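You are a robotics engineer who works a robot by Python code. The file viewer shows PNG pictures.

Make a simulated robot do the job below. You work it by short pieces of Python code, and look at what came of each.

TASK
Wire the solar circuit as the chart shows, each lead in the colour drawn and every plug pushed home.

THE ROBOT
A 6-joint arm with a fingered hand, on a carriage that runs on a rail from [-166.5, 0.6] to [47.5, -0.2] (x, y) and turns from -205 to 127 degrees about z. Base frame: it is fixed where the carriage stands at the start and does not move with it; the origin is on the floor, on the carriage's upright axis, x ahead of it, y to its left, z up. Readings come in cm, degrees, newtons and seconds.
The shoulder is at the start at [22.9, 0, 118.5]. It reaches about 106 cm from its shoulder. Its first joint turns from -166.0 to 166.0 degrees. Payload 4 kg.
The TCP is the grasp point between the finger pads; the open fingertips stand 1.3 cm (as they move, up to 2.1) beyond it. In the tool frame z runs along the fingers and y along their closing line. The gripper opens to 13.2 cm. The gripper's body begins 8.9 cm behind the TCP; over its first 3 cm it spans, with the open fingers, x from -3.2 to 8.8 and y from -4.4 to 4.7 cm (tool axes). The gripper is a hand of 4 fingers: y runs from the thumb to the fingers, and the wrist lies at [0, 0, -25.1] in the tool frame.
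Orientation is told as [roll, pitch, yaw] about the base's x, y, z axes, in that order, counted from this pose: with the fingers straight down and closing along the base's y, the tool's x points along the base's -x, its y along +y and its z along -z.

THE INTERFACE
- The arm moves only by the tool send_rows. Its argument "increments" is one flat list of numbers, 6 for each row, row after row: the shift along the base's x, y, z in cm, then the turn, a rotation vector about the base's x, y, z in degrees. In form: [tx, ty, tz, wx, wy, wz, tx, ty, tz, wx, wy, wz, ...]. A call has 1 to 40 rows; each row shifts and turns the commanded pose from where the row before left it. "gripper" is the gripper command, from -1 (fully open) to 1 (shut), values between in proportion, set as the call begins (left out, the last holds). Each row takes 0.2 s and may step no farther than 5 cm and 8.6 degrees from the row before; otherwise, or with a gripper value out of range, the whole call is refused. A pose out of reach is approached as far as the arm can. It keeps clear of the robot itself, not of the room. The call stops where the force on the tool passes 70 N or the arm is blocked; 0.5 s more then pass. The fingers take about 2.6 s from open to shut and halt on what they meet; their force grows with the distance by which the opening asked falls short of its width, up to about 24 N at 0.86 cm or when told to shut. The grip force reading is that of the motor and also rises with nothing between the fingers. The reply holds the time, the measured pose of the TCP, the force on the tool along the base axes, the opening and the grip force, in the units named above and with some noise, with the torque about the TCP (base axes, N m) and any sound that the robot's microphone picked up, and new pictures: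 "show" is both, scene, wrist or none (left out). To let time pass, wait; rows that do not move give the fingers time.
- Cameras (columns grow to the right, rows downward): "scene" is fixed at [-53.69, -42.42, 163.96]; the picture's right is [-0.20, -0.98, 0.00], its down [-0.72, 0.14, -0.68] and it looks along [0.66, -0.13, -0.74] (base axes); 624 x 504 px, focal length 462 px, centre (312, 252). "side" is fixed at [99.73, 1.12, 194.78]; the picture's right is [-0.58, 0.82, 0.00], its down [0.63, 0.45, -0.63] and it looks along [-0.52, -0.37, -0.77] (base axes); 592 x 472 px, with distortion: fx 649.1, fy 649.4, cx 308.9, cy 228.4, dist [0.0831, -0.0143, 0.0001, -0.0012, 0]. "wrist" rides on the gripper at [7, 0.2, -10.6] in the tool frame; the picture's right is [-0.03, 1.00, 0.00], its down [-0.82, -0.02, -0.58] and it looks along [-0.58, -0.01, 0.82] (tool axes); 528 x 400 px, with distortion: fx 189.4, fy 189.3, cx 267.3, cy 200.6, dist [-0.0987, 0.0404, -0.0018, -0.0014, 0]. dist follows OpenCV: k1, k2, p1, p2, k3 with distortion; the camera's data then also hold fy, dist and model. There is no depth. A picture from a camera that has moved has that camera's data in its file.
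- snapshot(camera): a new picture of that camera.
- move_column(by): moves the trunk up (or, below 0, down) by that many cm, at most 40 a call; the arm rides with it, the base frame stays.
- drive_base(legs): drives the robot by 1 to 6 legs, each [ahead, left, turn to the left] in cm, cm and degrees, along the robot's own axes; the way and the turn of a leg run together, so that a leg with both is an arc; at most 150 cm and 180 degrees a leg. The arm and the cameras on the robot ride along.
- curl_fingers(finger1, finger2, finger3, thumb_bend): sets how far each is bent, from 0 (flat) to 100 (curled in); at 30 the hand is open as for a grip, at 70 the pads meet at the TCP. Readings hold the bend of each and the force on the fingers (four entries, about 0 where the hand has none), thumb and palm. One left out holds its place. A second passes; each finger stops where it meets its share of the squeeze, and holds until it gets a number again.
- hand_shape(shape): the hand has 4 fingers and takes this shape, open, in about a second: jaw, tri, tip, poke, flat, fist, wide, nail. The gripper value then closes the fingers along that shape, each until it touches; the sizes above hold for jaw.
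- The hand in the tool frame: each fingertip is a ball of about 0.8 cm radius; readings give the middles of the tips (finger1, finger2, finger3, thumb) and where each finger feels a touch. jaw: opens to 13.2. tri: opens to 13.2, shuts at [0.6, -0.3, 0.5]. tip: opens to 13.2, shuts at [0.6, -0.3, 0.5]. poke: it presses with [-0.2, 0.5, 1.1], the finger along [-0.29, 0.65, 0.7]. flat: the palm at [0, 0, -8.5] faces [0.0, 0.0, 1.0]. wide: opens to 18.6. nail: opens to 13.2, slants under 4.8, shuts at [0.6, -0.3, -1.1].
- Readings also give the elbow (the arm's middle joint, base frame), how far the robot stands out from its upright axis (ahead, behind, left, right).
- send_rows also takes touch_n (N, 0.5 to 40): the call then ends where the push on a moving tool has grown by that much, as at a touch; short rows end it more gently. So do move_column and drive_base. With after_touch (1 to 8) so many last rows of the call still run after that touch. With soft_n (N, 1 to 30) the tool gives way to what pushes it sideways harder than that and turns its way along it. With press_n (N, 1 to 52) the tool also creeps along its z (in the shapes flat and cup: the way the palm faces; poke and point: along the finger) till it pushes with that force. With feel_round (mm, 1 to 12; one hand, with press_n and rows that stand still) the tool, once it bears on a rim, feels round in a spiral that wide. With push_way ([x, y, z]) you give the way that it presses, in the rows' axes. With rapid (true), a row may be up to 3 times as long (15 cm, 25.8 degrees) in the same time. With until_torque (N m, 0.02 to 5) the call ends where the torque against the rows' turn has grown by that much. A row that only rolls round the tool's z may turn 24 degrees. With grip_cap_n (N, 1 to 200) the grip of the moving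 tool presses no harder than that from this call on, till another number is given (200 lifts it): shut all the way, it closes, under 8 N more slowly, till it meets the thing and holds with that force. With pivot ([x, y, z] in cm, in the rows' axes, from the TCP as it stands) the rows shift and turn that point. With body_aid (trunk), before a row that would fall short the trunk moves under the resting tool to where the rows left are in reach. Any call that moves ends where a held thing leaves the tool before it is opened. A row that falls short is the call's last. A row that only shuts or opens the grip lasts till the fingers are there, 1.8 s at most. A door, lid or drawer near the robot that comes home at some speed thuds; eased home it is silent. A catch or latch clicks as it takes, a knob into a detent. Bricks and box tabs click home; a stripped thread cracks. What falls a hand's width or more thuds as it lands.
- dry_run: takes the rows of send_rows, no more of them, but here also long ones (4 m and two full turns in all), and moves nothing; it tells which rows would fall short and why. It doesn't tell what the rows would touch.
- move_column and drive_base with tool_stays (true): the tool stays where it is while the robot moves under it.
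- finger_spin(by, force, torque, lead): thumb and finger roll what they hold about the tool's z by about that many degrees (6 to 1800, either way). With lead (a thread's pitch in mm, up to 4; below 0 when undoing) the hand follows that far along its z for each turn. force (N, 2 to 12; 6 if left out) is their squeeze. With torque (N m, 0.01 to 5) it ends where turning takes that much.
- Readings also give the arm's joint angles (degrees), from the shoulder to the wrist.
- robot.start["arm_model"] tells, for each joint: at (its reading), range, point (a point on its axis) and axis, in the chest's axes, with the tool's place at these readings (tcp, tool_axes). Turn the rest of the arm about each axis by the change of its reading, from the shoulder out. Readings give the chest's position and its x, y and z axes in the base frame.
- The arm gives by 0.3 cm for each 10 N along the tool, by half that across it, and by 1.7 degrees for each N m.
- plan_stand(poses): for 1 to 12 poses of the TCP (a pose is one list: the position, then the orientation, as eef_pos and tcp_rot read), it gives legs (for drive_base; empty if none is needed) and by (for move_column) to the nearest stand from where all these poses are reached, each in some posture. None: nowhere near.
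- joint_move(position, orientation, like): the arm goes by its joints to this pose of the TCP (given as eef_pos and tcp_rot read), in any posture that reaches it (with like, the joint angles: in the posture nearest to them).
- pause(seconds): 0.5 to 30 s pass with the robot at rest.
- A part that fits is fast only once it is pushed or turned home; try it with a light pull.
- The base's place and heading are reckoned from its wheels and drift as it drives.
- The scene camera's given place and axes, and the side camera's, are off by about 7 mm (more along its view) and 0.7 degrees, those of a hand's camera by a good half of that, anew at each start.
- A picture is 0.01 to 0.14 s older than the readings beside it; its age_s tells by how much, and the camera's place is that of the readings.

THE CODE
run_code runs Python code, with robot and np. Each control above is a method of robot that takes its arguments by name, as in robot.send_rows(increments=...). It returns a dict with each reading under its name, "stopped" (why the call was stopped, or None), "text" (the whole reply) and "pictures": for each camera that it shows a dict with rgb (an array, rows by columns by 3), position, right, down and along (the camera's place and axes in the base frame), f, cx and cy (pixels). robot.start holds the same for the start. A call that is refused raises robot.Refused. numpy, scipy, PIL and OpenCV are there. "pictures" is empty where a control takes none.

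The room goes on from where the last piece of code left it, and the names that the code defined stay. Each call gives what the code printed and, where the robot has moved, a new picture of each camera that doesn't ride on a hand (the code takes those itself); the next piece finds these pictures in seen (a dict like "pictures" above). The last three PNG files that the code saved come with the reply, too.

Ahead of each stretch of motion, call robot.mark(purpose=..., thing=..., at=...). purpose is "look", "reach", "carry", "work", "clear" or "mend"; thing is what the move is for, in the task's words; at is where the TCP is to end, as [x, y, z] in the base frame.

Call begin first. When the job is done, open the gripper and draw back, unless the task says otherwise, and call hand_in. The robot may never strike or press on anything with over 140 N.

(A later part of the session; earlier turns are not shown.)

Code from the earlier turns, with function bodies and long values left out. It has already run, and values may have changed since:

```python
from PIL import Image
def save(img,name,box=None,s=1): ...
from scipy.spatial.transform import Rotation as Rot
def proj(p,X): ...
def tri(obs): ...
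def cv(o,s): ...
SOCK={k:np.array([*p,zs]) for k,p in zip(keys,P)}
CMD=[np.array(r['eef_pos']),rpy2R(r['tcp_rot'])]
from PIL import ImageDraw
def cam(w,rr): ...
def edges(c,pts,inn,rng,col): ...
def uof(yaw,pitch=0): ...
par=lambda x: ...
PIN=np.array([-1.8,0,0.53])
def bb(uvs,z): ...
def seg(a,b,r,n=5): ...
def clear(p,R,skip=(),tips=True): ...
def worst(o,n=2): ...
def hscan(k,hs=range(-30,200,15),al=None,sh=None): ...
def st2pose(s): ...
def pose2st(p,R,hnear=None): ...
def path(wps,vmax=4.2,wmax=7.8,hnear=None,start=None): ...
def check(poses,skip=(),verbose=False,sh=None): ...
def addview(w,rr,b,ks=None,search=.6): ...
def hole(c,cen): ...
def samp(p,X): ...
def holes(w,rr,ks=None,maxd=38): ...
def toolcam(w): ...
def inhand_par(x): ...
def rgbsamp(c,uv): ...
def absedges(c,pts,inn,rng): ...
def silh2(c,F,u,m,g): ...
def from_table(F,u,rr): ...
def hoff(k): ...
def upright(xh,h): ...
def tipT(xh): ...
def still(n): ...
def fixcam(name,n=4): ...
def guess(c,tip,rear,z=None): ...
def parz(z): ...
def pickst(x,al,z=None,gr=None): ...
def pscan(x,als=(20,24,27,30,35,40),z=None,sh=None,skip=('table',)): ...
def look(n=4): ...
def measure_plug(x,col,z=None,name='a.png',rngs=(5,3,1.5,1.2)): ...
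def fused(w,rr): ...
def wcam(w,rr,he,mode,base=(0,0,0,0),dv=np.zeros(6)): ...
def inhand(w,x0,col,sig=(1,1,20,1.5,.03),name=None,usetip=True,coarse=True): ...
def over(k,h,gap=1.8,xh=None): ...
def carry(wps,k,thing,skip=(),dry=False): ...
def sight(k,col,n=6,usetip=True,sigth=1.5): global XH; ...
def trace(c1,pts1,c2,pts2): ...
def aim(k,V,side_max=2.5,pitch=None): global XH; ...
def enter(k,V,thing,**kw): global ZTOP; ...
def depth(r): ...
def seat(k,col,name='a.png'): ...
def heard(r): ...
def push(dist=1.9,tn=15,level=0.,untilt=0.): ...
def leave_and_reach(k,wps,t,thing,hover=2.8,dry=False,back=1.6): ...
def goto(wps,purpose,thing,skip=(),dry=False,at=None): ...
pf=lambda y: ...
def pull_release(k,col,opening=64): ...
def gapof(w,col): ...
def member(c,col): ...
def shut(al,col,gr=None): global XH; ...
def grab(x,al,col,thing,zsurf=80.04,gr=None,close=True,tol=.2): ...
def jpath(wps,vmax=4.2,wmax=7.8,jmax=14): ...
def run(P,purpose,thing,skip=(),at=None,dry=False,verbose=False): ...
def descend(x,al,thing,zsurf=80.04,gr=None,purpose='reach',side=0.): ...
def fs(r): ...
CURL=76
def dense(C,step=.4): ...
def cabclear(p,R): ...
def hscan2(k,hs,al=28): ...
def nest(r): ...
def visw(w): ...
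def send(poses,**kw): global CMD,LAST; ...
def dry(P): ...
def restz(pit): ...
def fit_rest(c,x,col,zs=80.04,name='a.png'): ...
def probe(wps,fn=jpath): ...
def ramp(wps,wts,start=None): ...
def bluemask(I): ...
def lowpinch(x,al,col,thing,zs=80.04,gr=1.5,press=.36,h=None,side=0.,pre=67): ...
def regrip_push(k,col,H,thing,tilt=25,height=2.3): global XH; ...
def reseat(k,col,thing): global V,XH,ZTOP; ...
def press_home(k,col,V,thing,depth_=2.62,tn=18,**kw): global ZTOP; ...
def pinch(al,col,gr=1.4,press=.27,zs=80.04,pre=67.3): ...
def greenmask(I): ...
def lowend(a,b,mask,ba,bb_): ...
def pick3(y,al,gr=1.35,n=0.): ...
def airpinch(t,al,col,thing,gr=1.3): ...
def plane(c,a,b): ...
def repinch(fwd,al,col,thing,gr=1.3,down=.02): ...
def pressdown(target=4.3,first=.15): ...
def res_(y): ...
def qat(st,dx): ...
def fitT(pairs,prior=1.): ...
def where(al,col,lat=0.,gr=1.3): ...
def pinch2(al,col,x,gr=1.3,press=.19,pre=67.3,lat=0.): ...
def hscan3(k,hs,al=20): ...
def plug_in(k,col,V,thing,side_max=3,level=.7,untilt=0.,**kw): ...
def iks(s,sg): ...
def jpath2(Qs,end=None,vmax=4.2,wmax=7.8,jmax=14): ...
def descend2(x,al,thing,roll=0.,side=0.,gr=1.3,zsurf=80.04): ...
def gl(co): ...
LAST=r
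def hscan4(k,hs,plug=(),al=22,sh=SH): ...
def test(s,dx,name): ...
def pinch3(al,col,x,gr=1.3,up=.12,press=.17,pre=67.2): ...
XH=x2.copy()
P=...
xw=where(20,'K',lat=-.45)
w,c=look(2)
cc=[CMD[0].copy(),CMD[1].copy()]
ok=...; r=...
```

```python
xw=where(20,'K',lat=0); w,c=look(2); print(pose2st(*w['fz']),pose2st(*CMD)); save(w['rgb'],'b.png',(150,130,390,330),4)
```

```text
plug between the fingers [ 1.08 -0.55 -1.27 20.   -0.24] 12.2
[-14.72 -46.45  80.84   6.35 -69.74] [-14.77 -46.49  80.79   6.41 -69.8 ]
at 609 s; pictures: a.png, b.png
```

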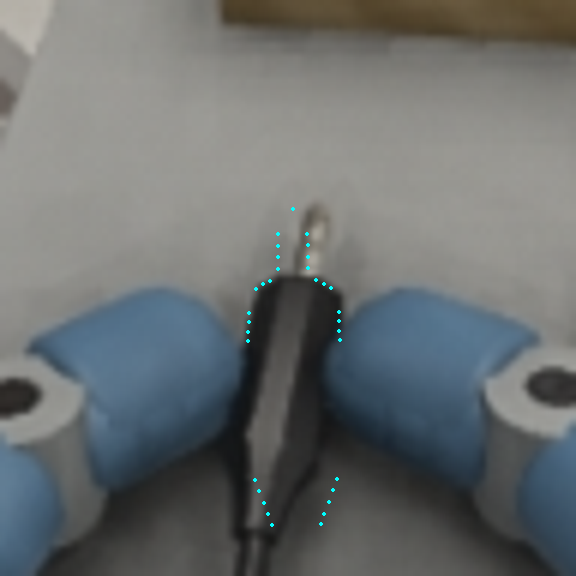

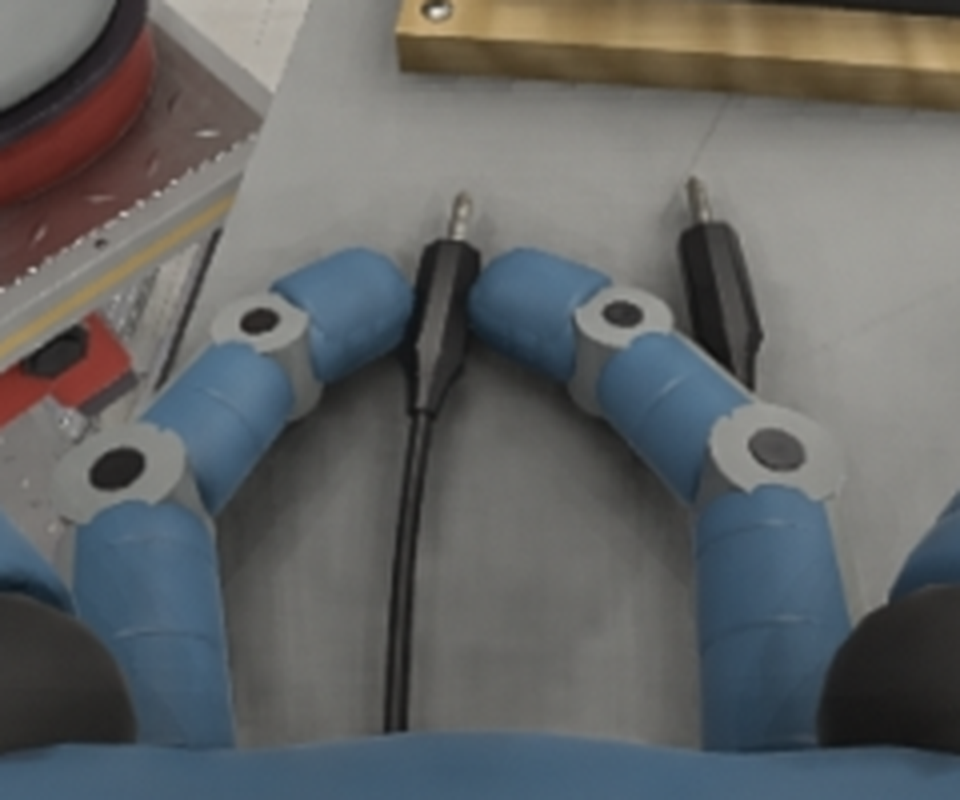

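```python
robot.mark(purpose='mend',thing='second black lead: square the pinch',at=list(map(float,CMD[0]+[0,0,.2])))
r=send([(CMD[0]+[0,0,.22],CMD[1])]*2); print(r['stopped'],fs(r))
r=robot.curl_fingers(finger2=64,finger3=64); LAST=r; print(fs(r))
w,c=look(2); print(pose2st(*w['fz']),pose2st(*CMD)); save(w['rgb'],'b.png',(150,130,390,330),4)
xK=measure_plug(np.array([-13.6,-45.9,0]),'K')
```

```text
stopped in row 2: the held thing left the tool; the commanded pose is now the measured one (610.0, [-0.2, 0.0, 0.6], [1.2, 0.8], [[-1.75, 1.72, 0.64], [-1.91, -0.87, 0.68]], [[-2.1, 1.4, 1.03], [-2.01, -0.39, 0.6]], [64.0, 69.0])
(611.3, [0.1, 0.3, 0.0], [0.1, 0.3], [[-1.8, 1.84, 0.56], [-1.85, -1.86, 0.67]], [None, None], [64.0, 64.0])
[-14.73 -46.44  80.85   6.31 -69.7 ] [-14.78 -46.5   80.81   6.42 -69.7 ]
plug [-13.81 -45.92   1.65] cost 10.4
at 611 s; pictures: scene, side, b.png, a.png
```

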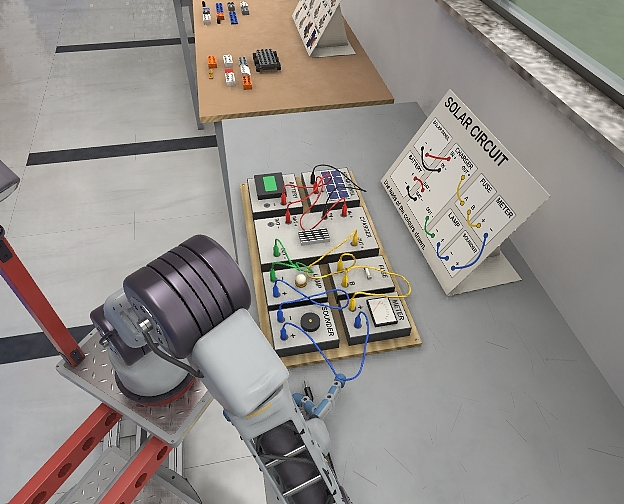

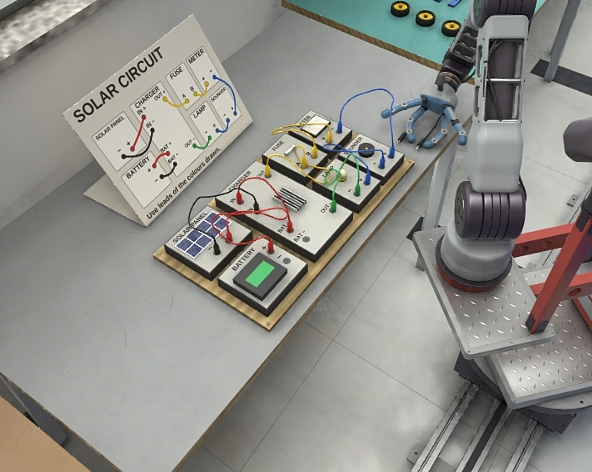

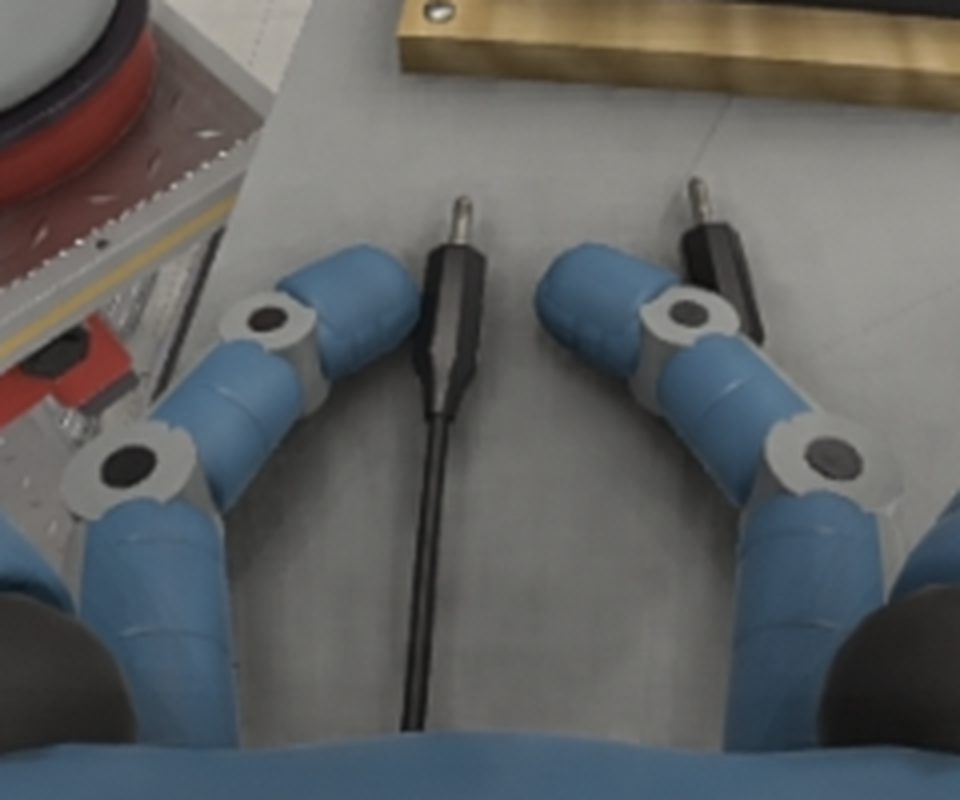

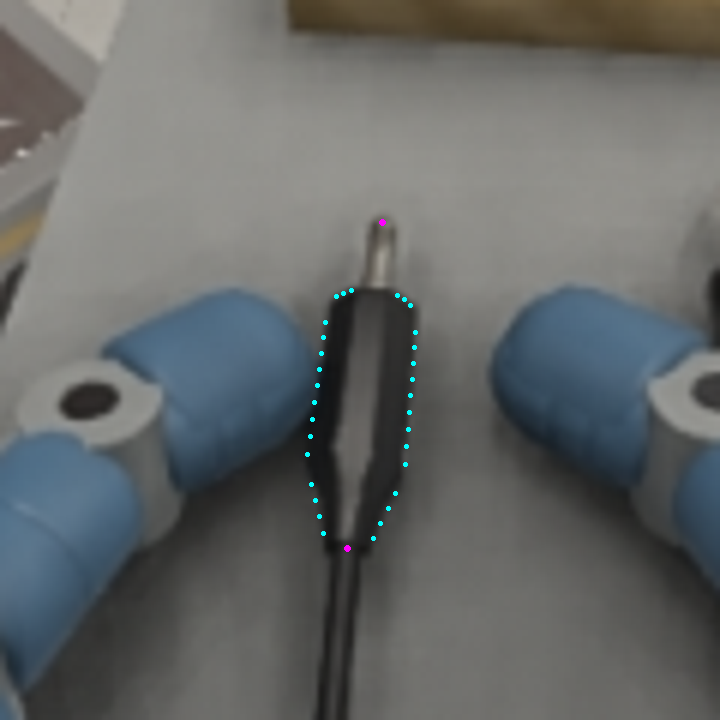

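```python
t=pickst(xK+[0,0,.5],20,80.04,1.36); t[2]+=.17; p,R=st2pose(t); pf_,Rf=w['fz']; p=CMD[0]+p-pf_; R=R@Rf.T@CMD[1]
P=[(CMD[0]+[0,0,.2],CMD[1])]; Rh=Rot.from_matrix(np.array([CMD[1],R])).mean().as_matrix(); P+=[((P[0][0]+p)/2,Rh),(p,R),(p,R)]
r=send(P); print(r['stopped'],fs(r)); xw=where(20,'K'); w,c=look(2); print(pose2st(*w['fz']))
```

```text
None (612.2, [0.0, -0.4, 0.1], [0.0, 0.0], [[-1.8, 1.84, 0.56], [-1.85, -1.86, 0.67]], [None, None], [64.0, 64.0])
plug between the fingers [ 1.26 -0.01  0.72 19.93 -0.25] 11.0
[-15.05 -45.9   80.91   2.22 -70.28]
at 612 s; pictures: scene, side, a.png
```

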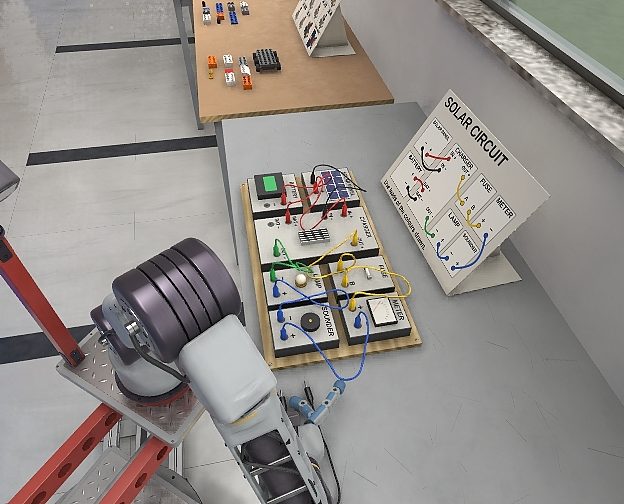

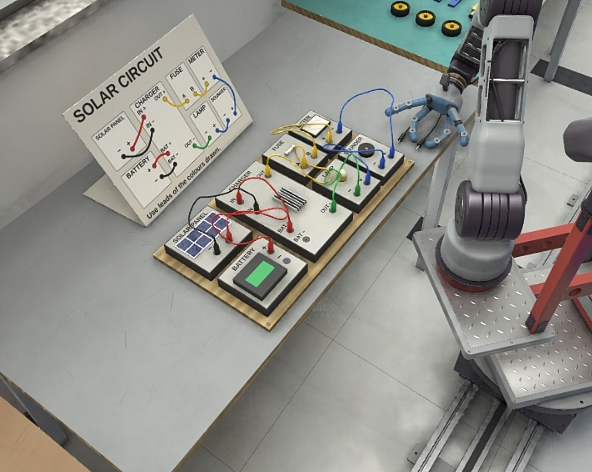

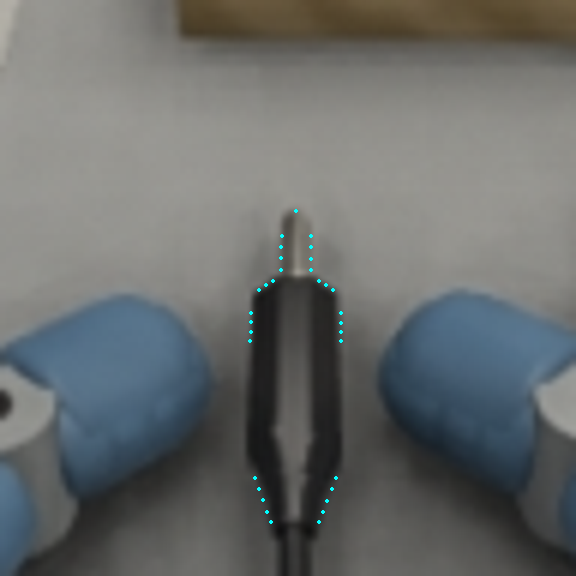

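```python
robot.mark(purpose='reach',thing='second black lead: outer plug',at=list(map(float,CMD[0]-[0,0,.15])))
ok=pinch3(20,'K',xw,up=.07,press=.22); print(ok)
```

```text
light (613.6, [-0.1, -0.2, -0.4], [0.1, 0.1], [[-1.81, 1.45, 0.5], [-1.79, -1.29, 0.5]], [None, None], [67.0, 67.0])
pressed [-0.42, -0.65, 3.6] (614.9, [-1.3, -0.7, 4.3], [4.1, 0.6], [[-1.82, 1.3, 0.65], [-1.73, -1.28, 0.47]], [[-2.34, 1.08, 1.33], [-2.0, -0.79, 0.58]], [67.0, 67.0])
[0.0, 6.6, 9.3, 0.0, 0.1, 0.0] [[-1.86, 0.95, 0.44], [-1.75, -1.15, 0.55]] [None, [-1.85, 0.47, 0.37], [-1.98, -0.78, 0.74], None]
in hand [ 1.29 -0.11  3.27 20.03 -0.25] 10.7
(616.2, [0.0, 0.5, 3.3], [6.6, 9.3], [[-1.86, 0.95, 0.44], [-1.75, -1.15, 0.55]], [[-1.85, 0.47, 0.37], [-1.98, -0.78, 0.74]], [69.0, 67.0]) (-0.31, 2.1)
True
at 616 s; pictures: scene, side, a.png
```

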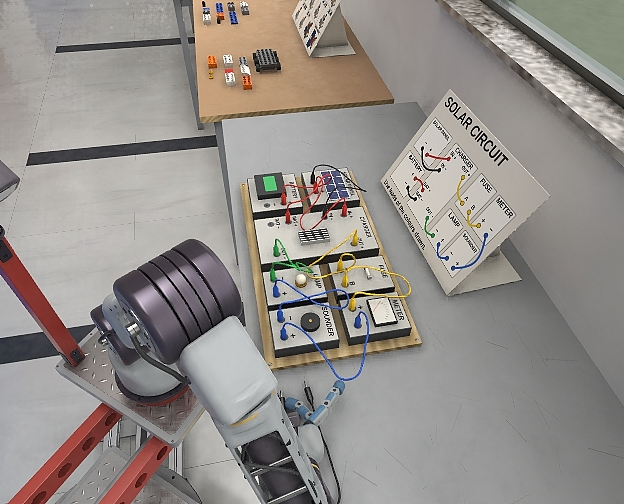

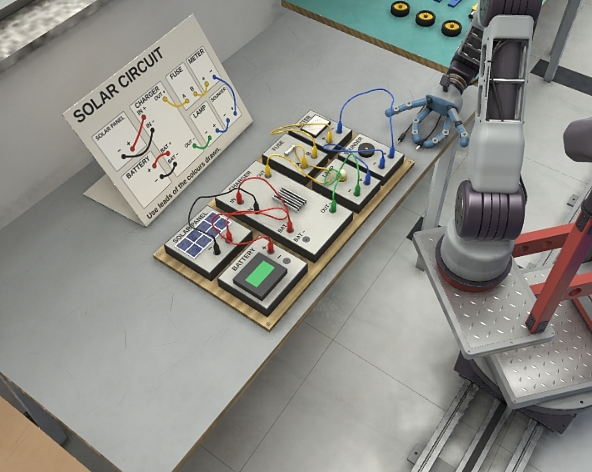

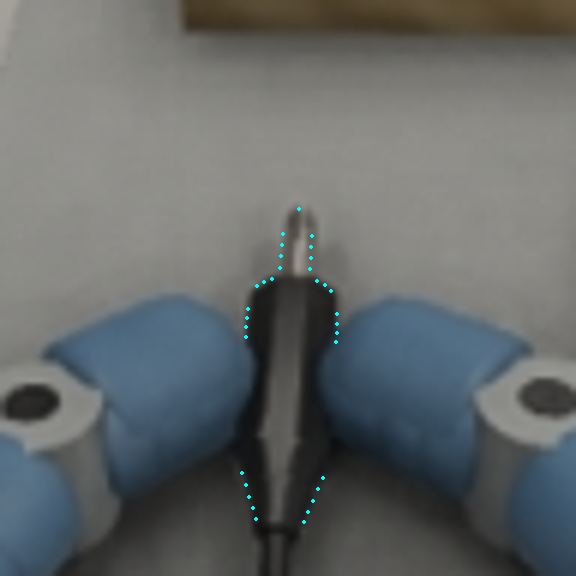

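```python
P=jpath([[-19.8,-46.6,83.6,3,-65],[-23.3,-48.8,92.5,14,-30],[-24,-53.5,104,42,6],[-23,-60,117,76,20],[-21,-66,128.5,100,25]],vmax=3.8)
d=dry(P); print(d,[min(v[0] for k,v in cabclear(*p).items()) for p in P[:8]])
if d==['every row is in reach'] and run(P,'carry','second black lead: lift it clear',skip=('table',)):
    print(nest(LAST),fs(LAST)); w,c=look(2); x2,cost,im=inhand(w,XH,'K',sig=(1,1,20,2.5,.03),name='a.png'); print(x2,cost)
    sc=fixcam('scene',2); sd=fixcam('side',2); save(sc['rgb'],'b.png',(250,150,560,504),3); save(sd['rgb'],'c.png',(250,0,480,200),4)
```

```text
['every row is in reach'] [2.6, 2.1, 1.9, 2.0, 2.7, 3.9, 5.3, 6.7]
rows 22 margin 14.0 max step 11.0 min|J5| 75.0 end [  88    9   53   19  100 -132] [('board', 8.9), ('modules', 9.7), ('sounder', 12.8)]
{'time': 621.0, 'stopped': None, 'contact_force': [0.0, 0.5, 0.5], 'grip_force': 7.3, 'joint angles': [87.8, 9.2, 0.0, 52.6, 18.9, 100.2, -132.5]}
(0.04, 2.1) (621.0, [0.0, 0.5, 0.5], [6.9, 6.9], [[-1.86, 0.95, 0.44], [-1.75, -1.15, 0.55]], [[-1.81, 0.5, 0.42], [-1.78, -0.7, 0.52]], [69.0, 68.0])
[ 1.28 -0.11  3.23 22.88 -0.24] 16.720379921737944
at 626 s; pictures: scene, side, a.png, b.png, c.png
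```

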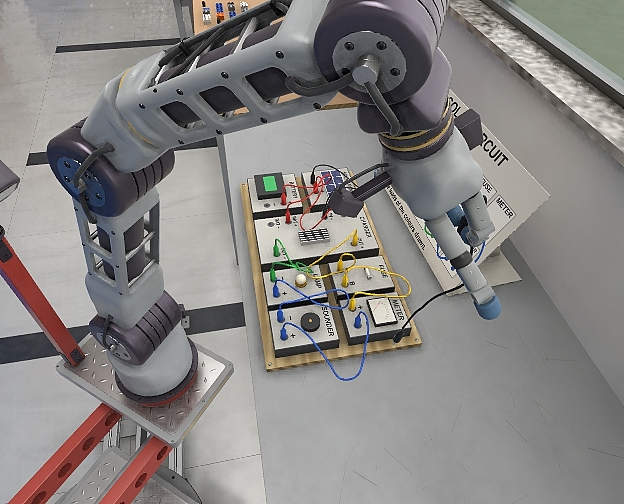

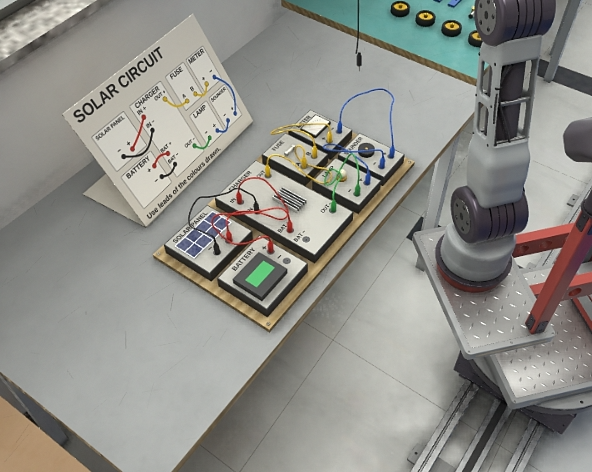

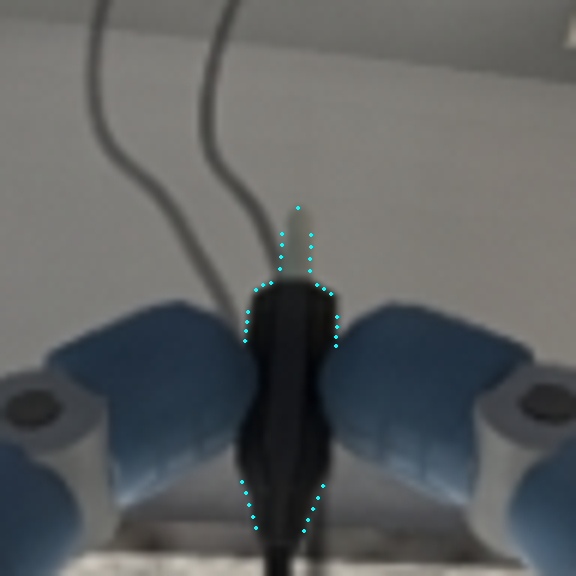

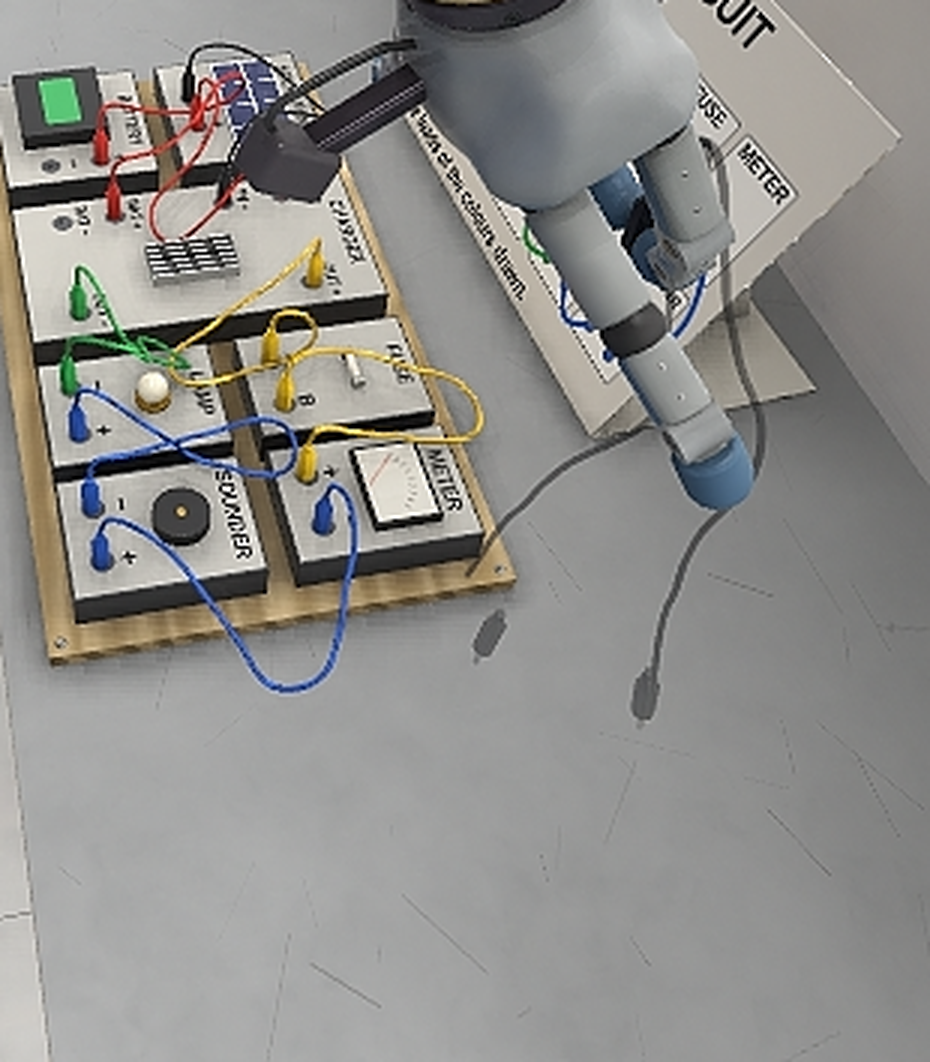

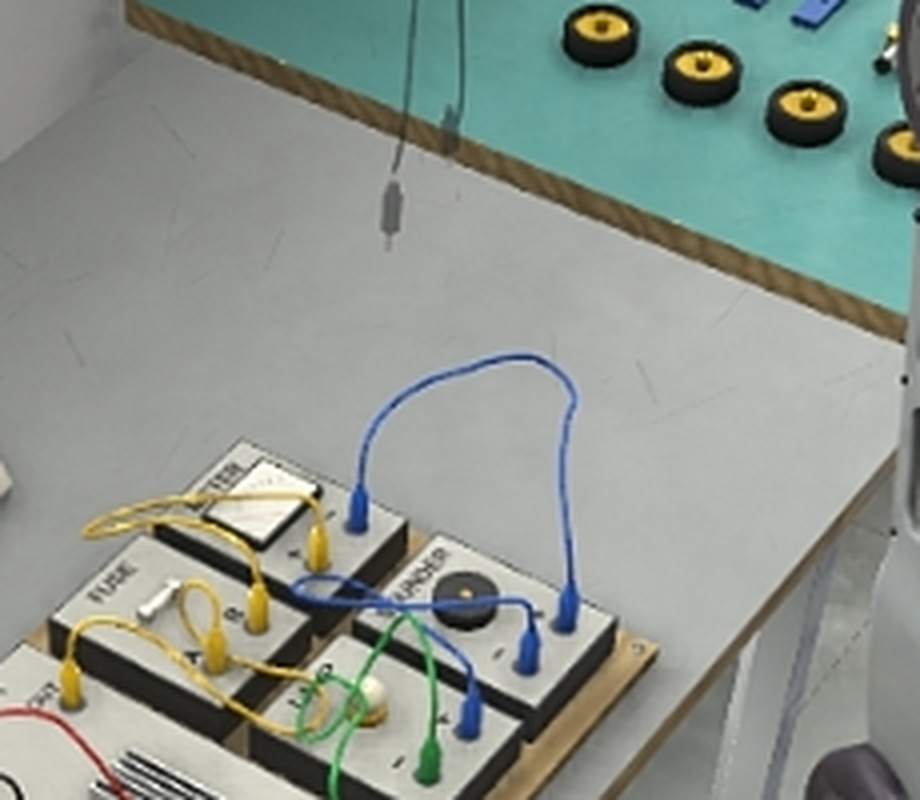

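```python
XH=x2.copy()
wts=[.5,1.5,2.5,3.5,4.5,5.5]+[6]*14+[5.5,4.5,3.5,2.5,1.5,.5]
P=ramp([[-8,-68.5,129.2,108,25],[12,-69,129.4,119,24],[30,-68.6,129,127,25],[44,-68,127.6,135,27],[55,-66.3,122,142,27],[59.7,-64.5,117,145,27]],wts)
print(max(np.linalg.norm(np.diff([p for p,_ in P],axis=0),axis=1))); d=dry(P); print(d)
if d==['every row is in reach'] and run(P,'carry','second black lead: to the battery end'):
    print(nest(LAST)); sc=fixcam('scene',2); sd=fixcam('side',2); save(sc['rgb'],'b.png',(230,60,430,230),5); save(sd['rgb'],'c.png',(0,100,300,400),3)
```

```text
4.293933453119438
['every row is in reach']
rows 26 margin 15.0 max step 6.0 min|J5| 80.0 end [ -2  28  44   1  80 -93] [('plug S-', 28.8), ('chart', 29.1), ('plug S+', 30.0)]
{'time': 634.9, 'stopped': None, 'contact_force': [0.5, -1.2, -0.5], 'grip_force': 6.8, 'joint angles': [-2.6, 28.1, 0.0, 44.8, 1.2, 79.8, -93.1]}
(0.17, 2.1)
at 637 s; pictures: scene, side, b.png, c.png
```

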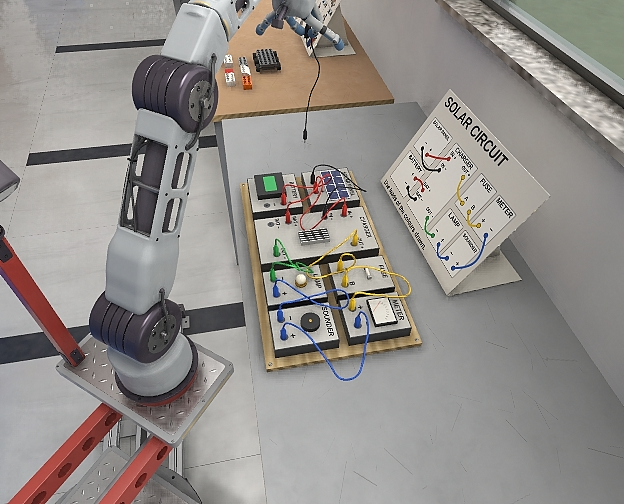

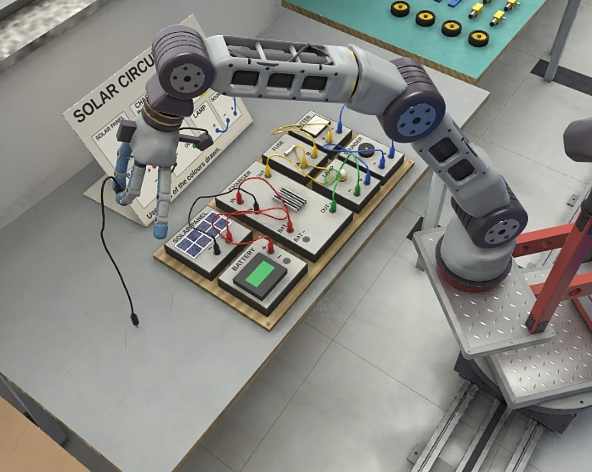

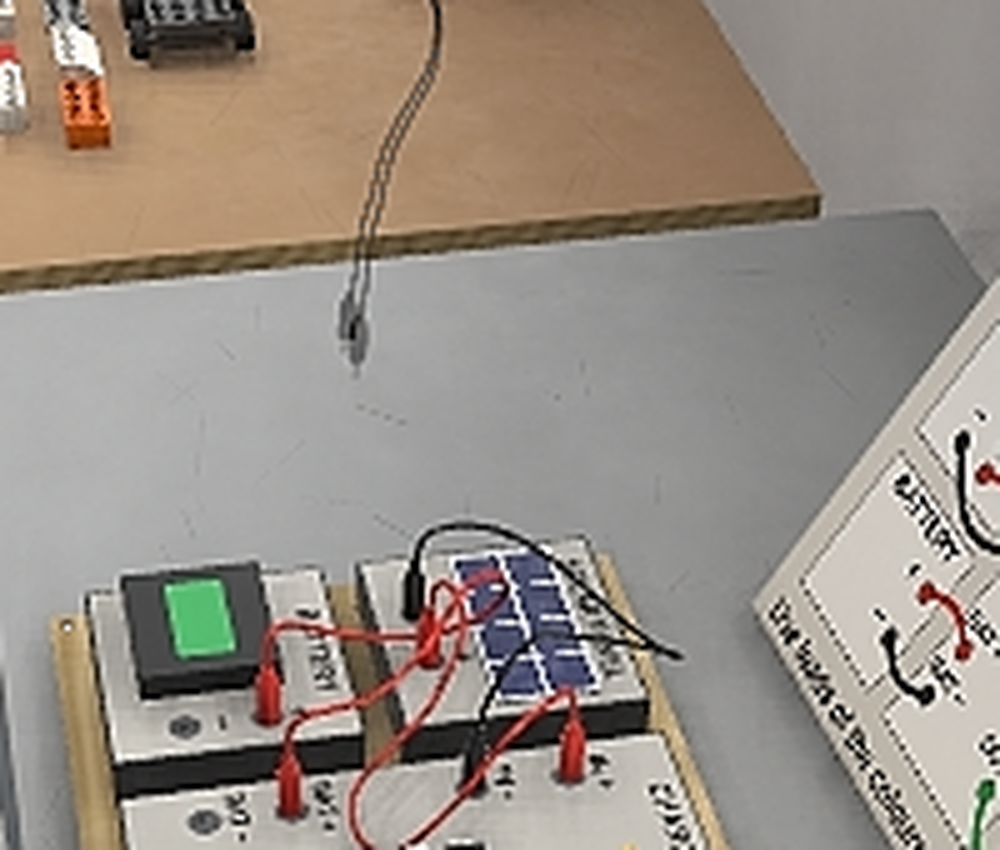

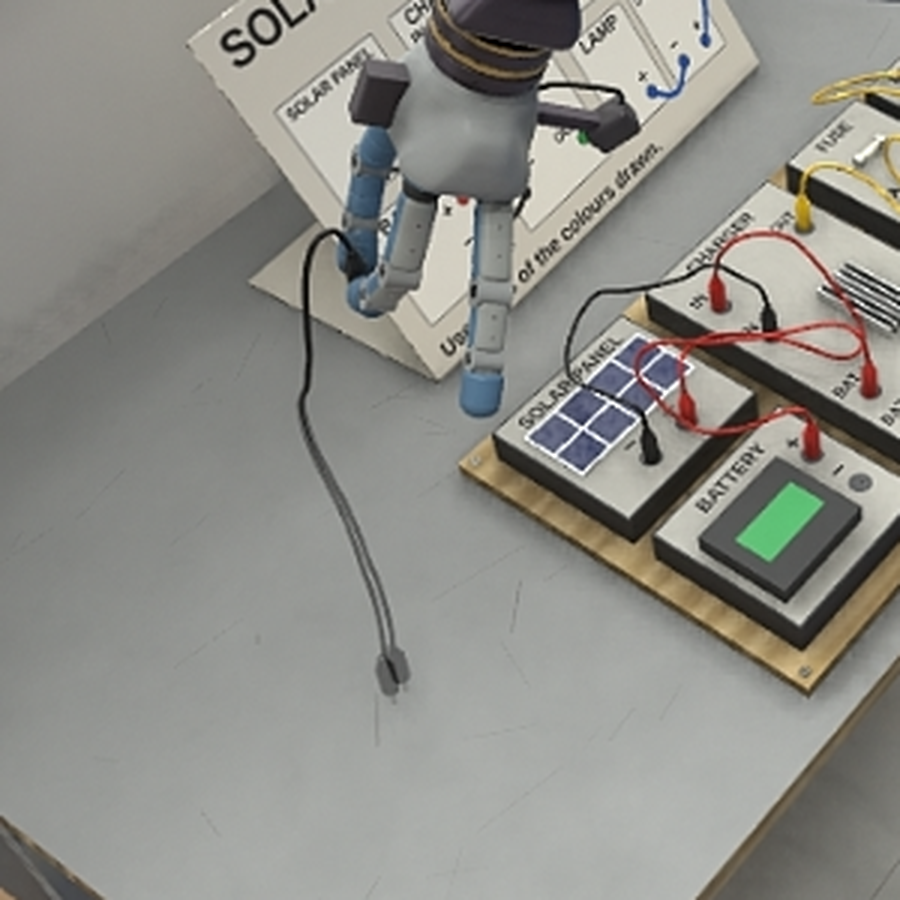

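```python
tip,er=tri([(sc,cv((230,60),5)(352,367)),(sd,cv((0,100),3)(399,696))]); print(tip,er,tip-pose2st(*CMD)[:3])
for h_ in (138,142,146,150,154):
    for ps in (1.5,3):
        xs=XH.copy(); xs[2]=ps; xs[3]=24; R=upright(xs,h_); p=SOCK['B-']+hoff('B-')+[0,0,1.0]-R@PIN
        print(h_,ps,worst(clear(p,R,('modules','table','board')),3),cabclear(p,R)['r2'])
```

```text
[ 67.09 -64.16  84.17] [0.12675383846653326, 0.12675383846654312] [  7.39   0.34 -32.83]
138 1.5 [('battery', 0.1), ('plug CB+', 1.2), ('sink', 1.4)] (1.7, [1.8, -9.3, -3.4])
138 3 [('battery', 0.1), ('plug CB+', 1.2), ('sink', 1.4)] (1.6, [1.8, -9.3, -3.4])
142 1.5 [('battery', 0.3), ('plug CB+', 0.8), ('sink', 1.5)] (1.2, [1.8, -9.3, -3.4])
142 3 [('battery', 0.3), ('plug CB+', 0.8), ('sink', 1.5)] (1.2, [1.8, -9.3, -3.4])
146 1.5 [('plug CB+', 0.3), ('battery', 0.4), ('plug B+', 1.5)] (0.8, [1.8, -8.4, -4.3])
146 3 [('plug CB+', 0.3), ('battery', 0.4), ('plug B+', 1.5)] (0.8, [1.8, -9.3, -3.4])
150 1.5 [('plug CB+', -0.0), ('battery', 0.6), ('plug B+', 1.3)] (0.4, [1.8, -8.4, -4.3])
150 3 [('plug CB+', -0.1), ('battery', 0.6), ('plug B+', 1.3)] (0.4, [1.8, -8.4, -4.3])
154 1.5 [('plug CB+', -0.2), ('battery', 0.8), ('plug B+', 1.0)] (0.1, [1.8, -8.4, -4.3])
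154 3 [('plug CB+', -0.3), ('battery', 0.8), ('plug B+', 1.0)] (0.1, [1.8, -8.4, -4.3])
at 637 s; pictures: none, as the robot has not moved
```

```python
sc=fixcam('scene',2); sd=fixcam('side',2); save(sc['rgb'],'b.png',(230,60,430,230),5); save(sd['rgb'],'c.png',(0,100,300,400),3)
```

```text
at 640 s; pictures: b.png, c.png
```

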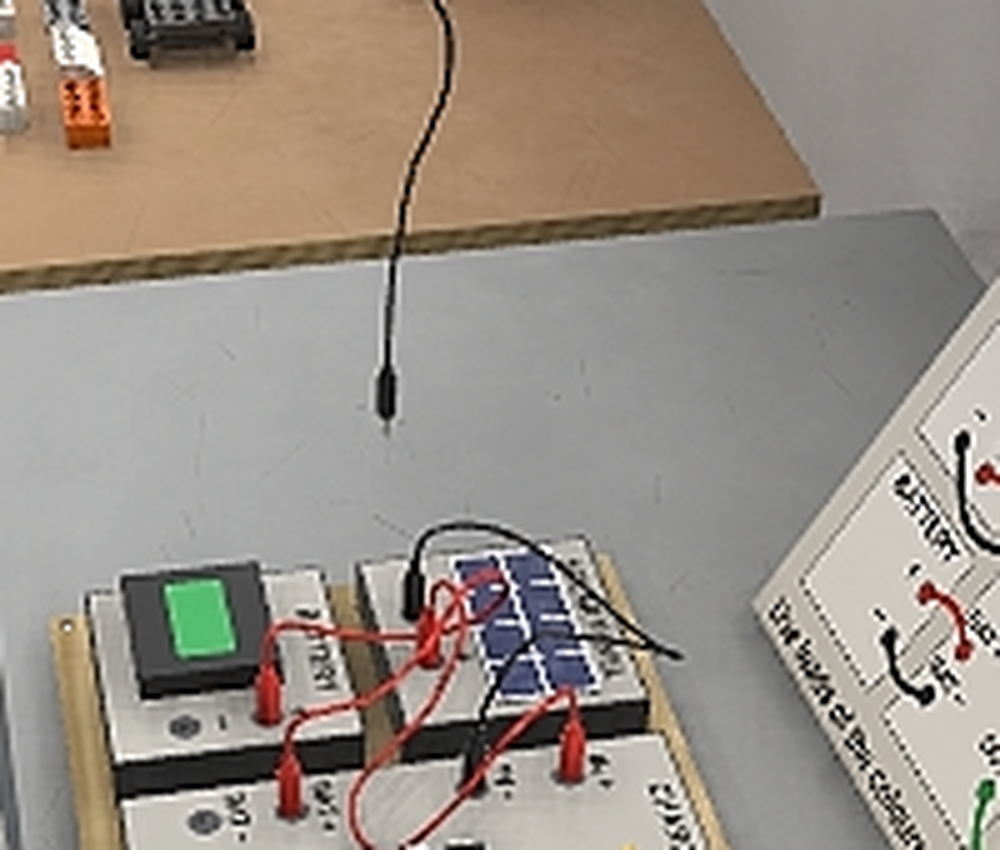

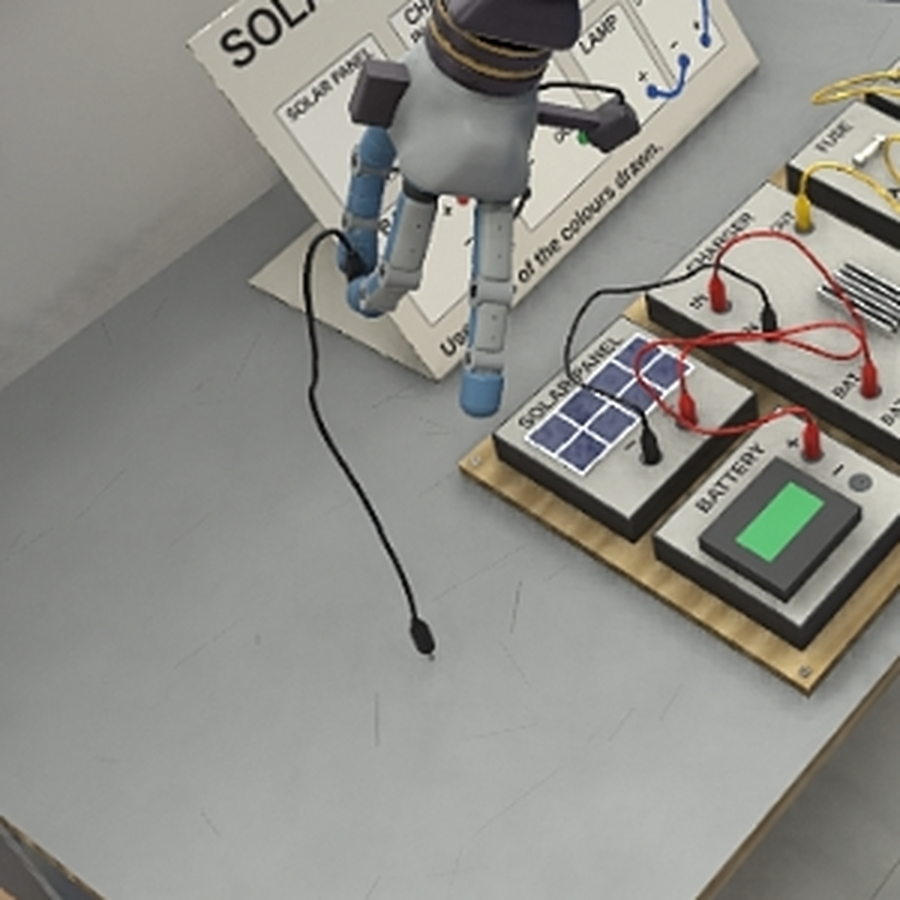

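```python
tip,er=tri([(sc,cv((230,60),5)(387,436)),(sd,cv((0,100),3)(433,660))]); print(tip,er)
e=over('B-',144,1.5)
P=path([[60.2,-62,113,145,26],[60.5,-56,108.5,145,25],[59.5,-49.5,103.5,145,24],[54.2,-46,98.3,145,23.5],[45.2,-46.7,94,144,23.3],[37.7,-49.4,91.3,144,23],e],vmax=3.2)
d=dry(P); print(d,[min((v[0],k) for k,v in cabclear(*p).items()) for p in P[-5:]])
if abs(tip[2]-82)<1.6 and d==['every row is in reach'] and run(P,'carry','second black lead: plug to BATTERY minus',skip=('B-',)):
    print(nest(LAST)); V=sight('B-','K',n=2,sigth=2.5); sd=fixcam('side',2); save(sd['rgb'],'c.png',(50,150,330,400),3.5)
```

```text
[ 63.15 -65.64  81.75] [0.0534532257218324, 0.05345322572180701]
['every row is in reach'] [(4.3, 'r2'), (3.7, 'r2'), (1.3, 'r2'), (1.1, 'r2'), (1.5, 'r2')]
rows 17 margin 14.0 max step 8.0 min|J5| 30.0 end [   2   -5  133    5   30 -101] [('plug CB+', 1.2), ('plug B+', 3.2), ('sink', 3.2)]
{'time': 643.9, 'stopped': None, 'contact_force': [0.3, -0.1, 0.4], 'grip_force': 6.8, 'joint angles': [2.4, -5.3, 0.0, 132.7, 5.6, 29.9, -101.8]}
(-0.14, 2.1)
in hand [ 1.28 -0.11  3.23 22.88 -0.24] -> [ 1.37 -0.08  2.97 20.38 -0.23] 10.2 disc (array([0.1 , 0.04, 0.  ]), 0.011, 0.837)
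hole [-0.12  0.07  0.  ] 0.94 before [[-0.14, 0.04, 0.97, 34.99], [-0.17, 0.07, 0.96, 29.01], [-0.14, 0.08, 0.96, 24.57], [-0.13, 0.08, 0.94, 16.06], [-0.12, 0.08, 0.78, 18.78]]
at 644 s; pictures: scene, side, a.png, b.png, c.png
```

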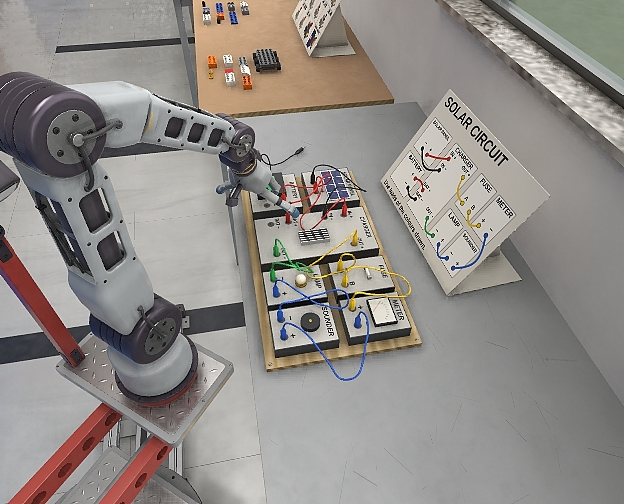

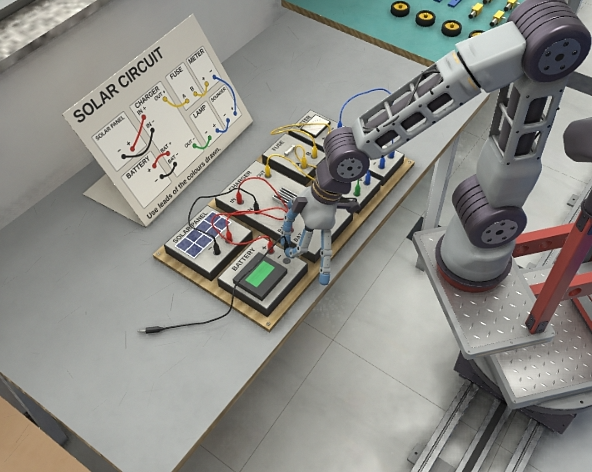

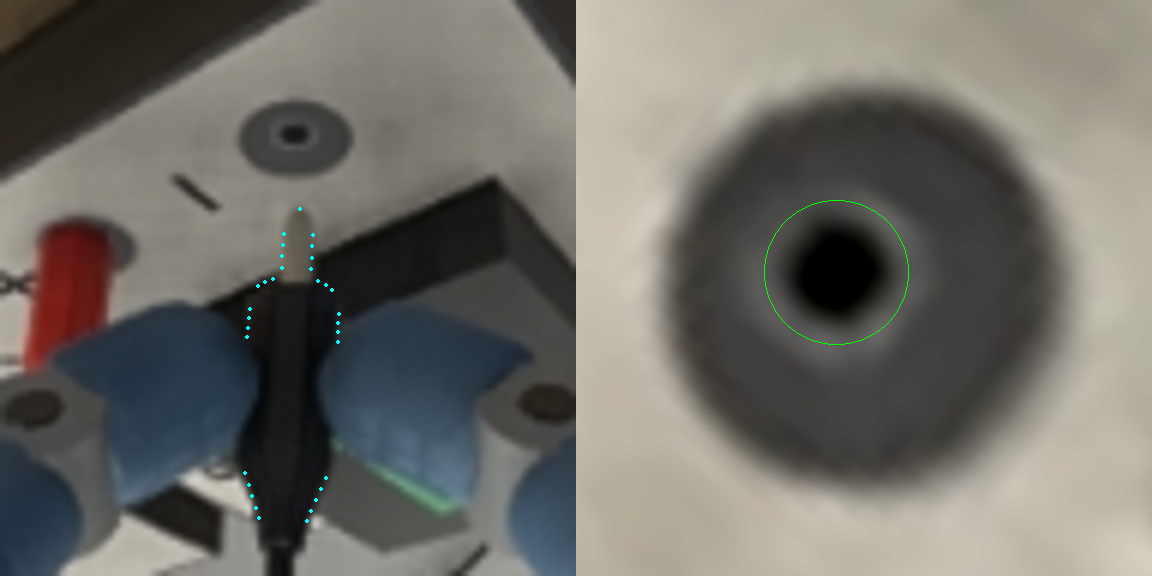

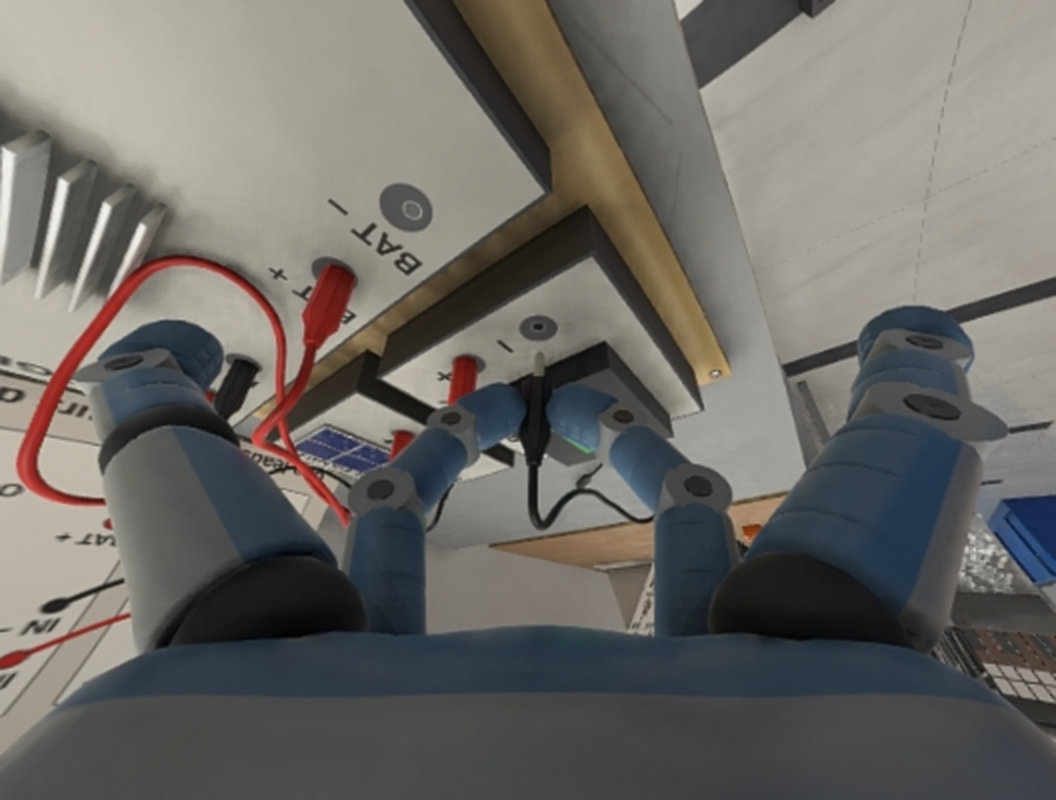

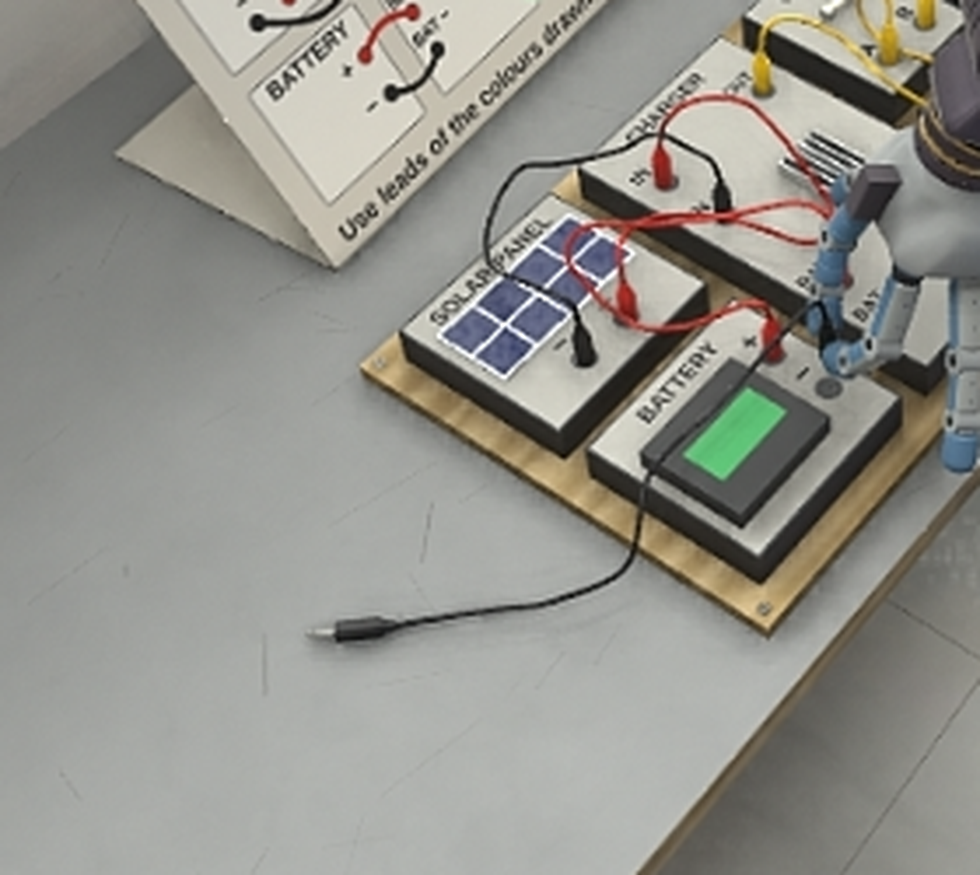

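```python
def enh(img,box,s=10,g=.6):
    a_=np.array(Image.fromarray(img).crop(box).resize(((box[2]-box[0])*s,(box[3]-box[1])*s),Image.BICUBIC)).astype(float); return np.clip((a_/160)**g*255,0,255).astype(np.uint8)
box=(249,170,289,240); ims=[]
for ww in (w,V['w']):
    im=Image.fromarray(enh(ww['rgb'],box)); dr=ImageDraw.Draw(im); c_=toolcam(ww); F,u,m=inhand_par(x2)
    for q in (proj(c_,np.r_[silh2(c_,F,u,m,0)[0],[F-u*(m['Lb']+m['Lt'])]])-[box[0]-.5,box[1]-.5])*10: dr.ellipse([q[0]-2,q[1]-2,q[0]+2,q[1]+2],fill=(0,255,255))
    ims.append(np.array(im))
Image.fromarray(np.hstack(ims)).save('a.png')
x3,cost,im=inhand(V['w'],x2,'K',sig=(1,1,20,.6,.02),coarse=False); print(x2,x3,cost,tipT(x2),tipT(x3),tipT(V['xh']))
```

```text
[ 1.28 -0.11  3.23 22.88 -0.24] [ 1.37 -0.08  3.14 22.43 -0.24] 10.246249570137751 [-0.9   0.05  3.27] [-0.89  0.08  3.36] [-0.99  0.07  3.39]
at 644 s; pictures: a.png
```

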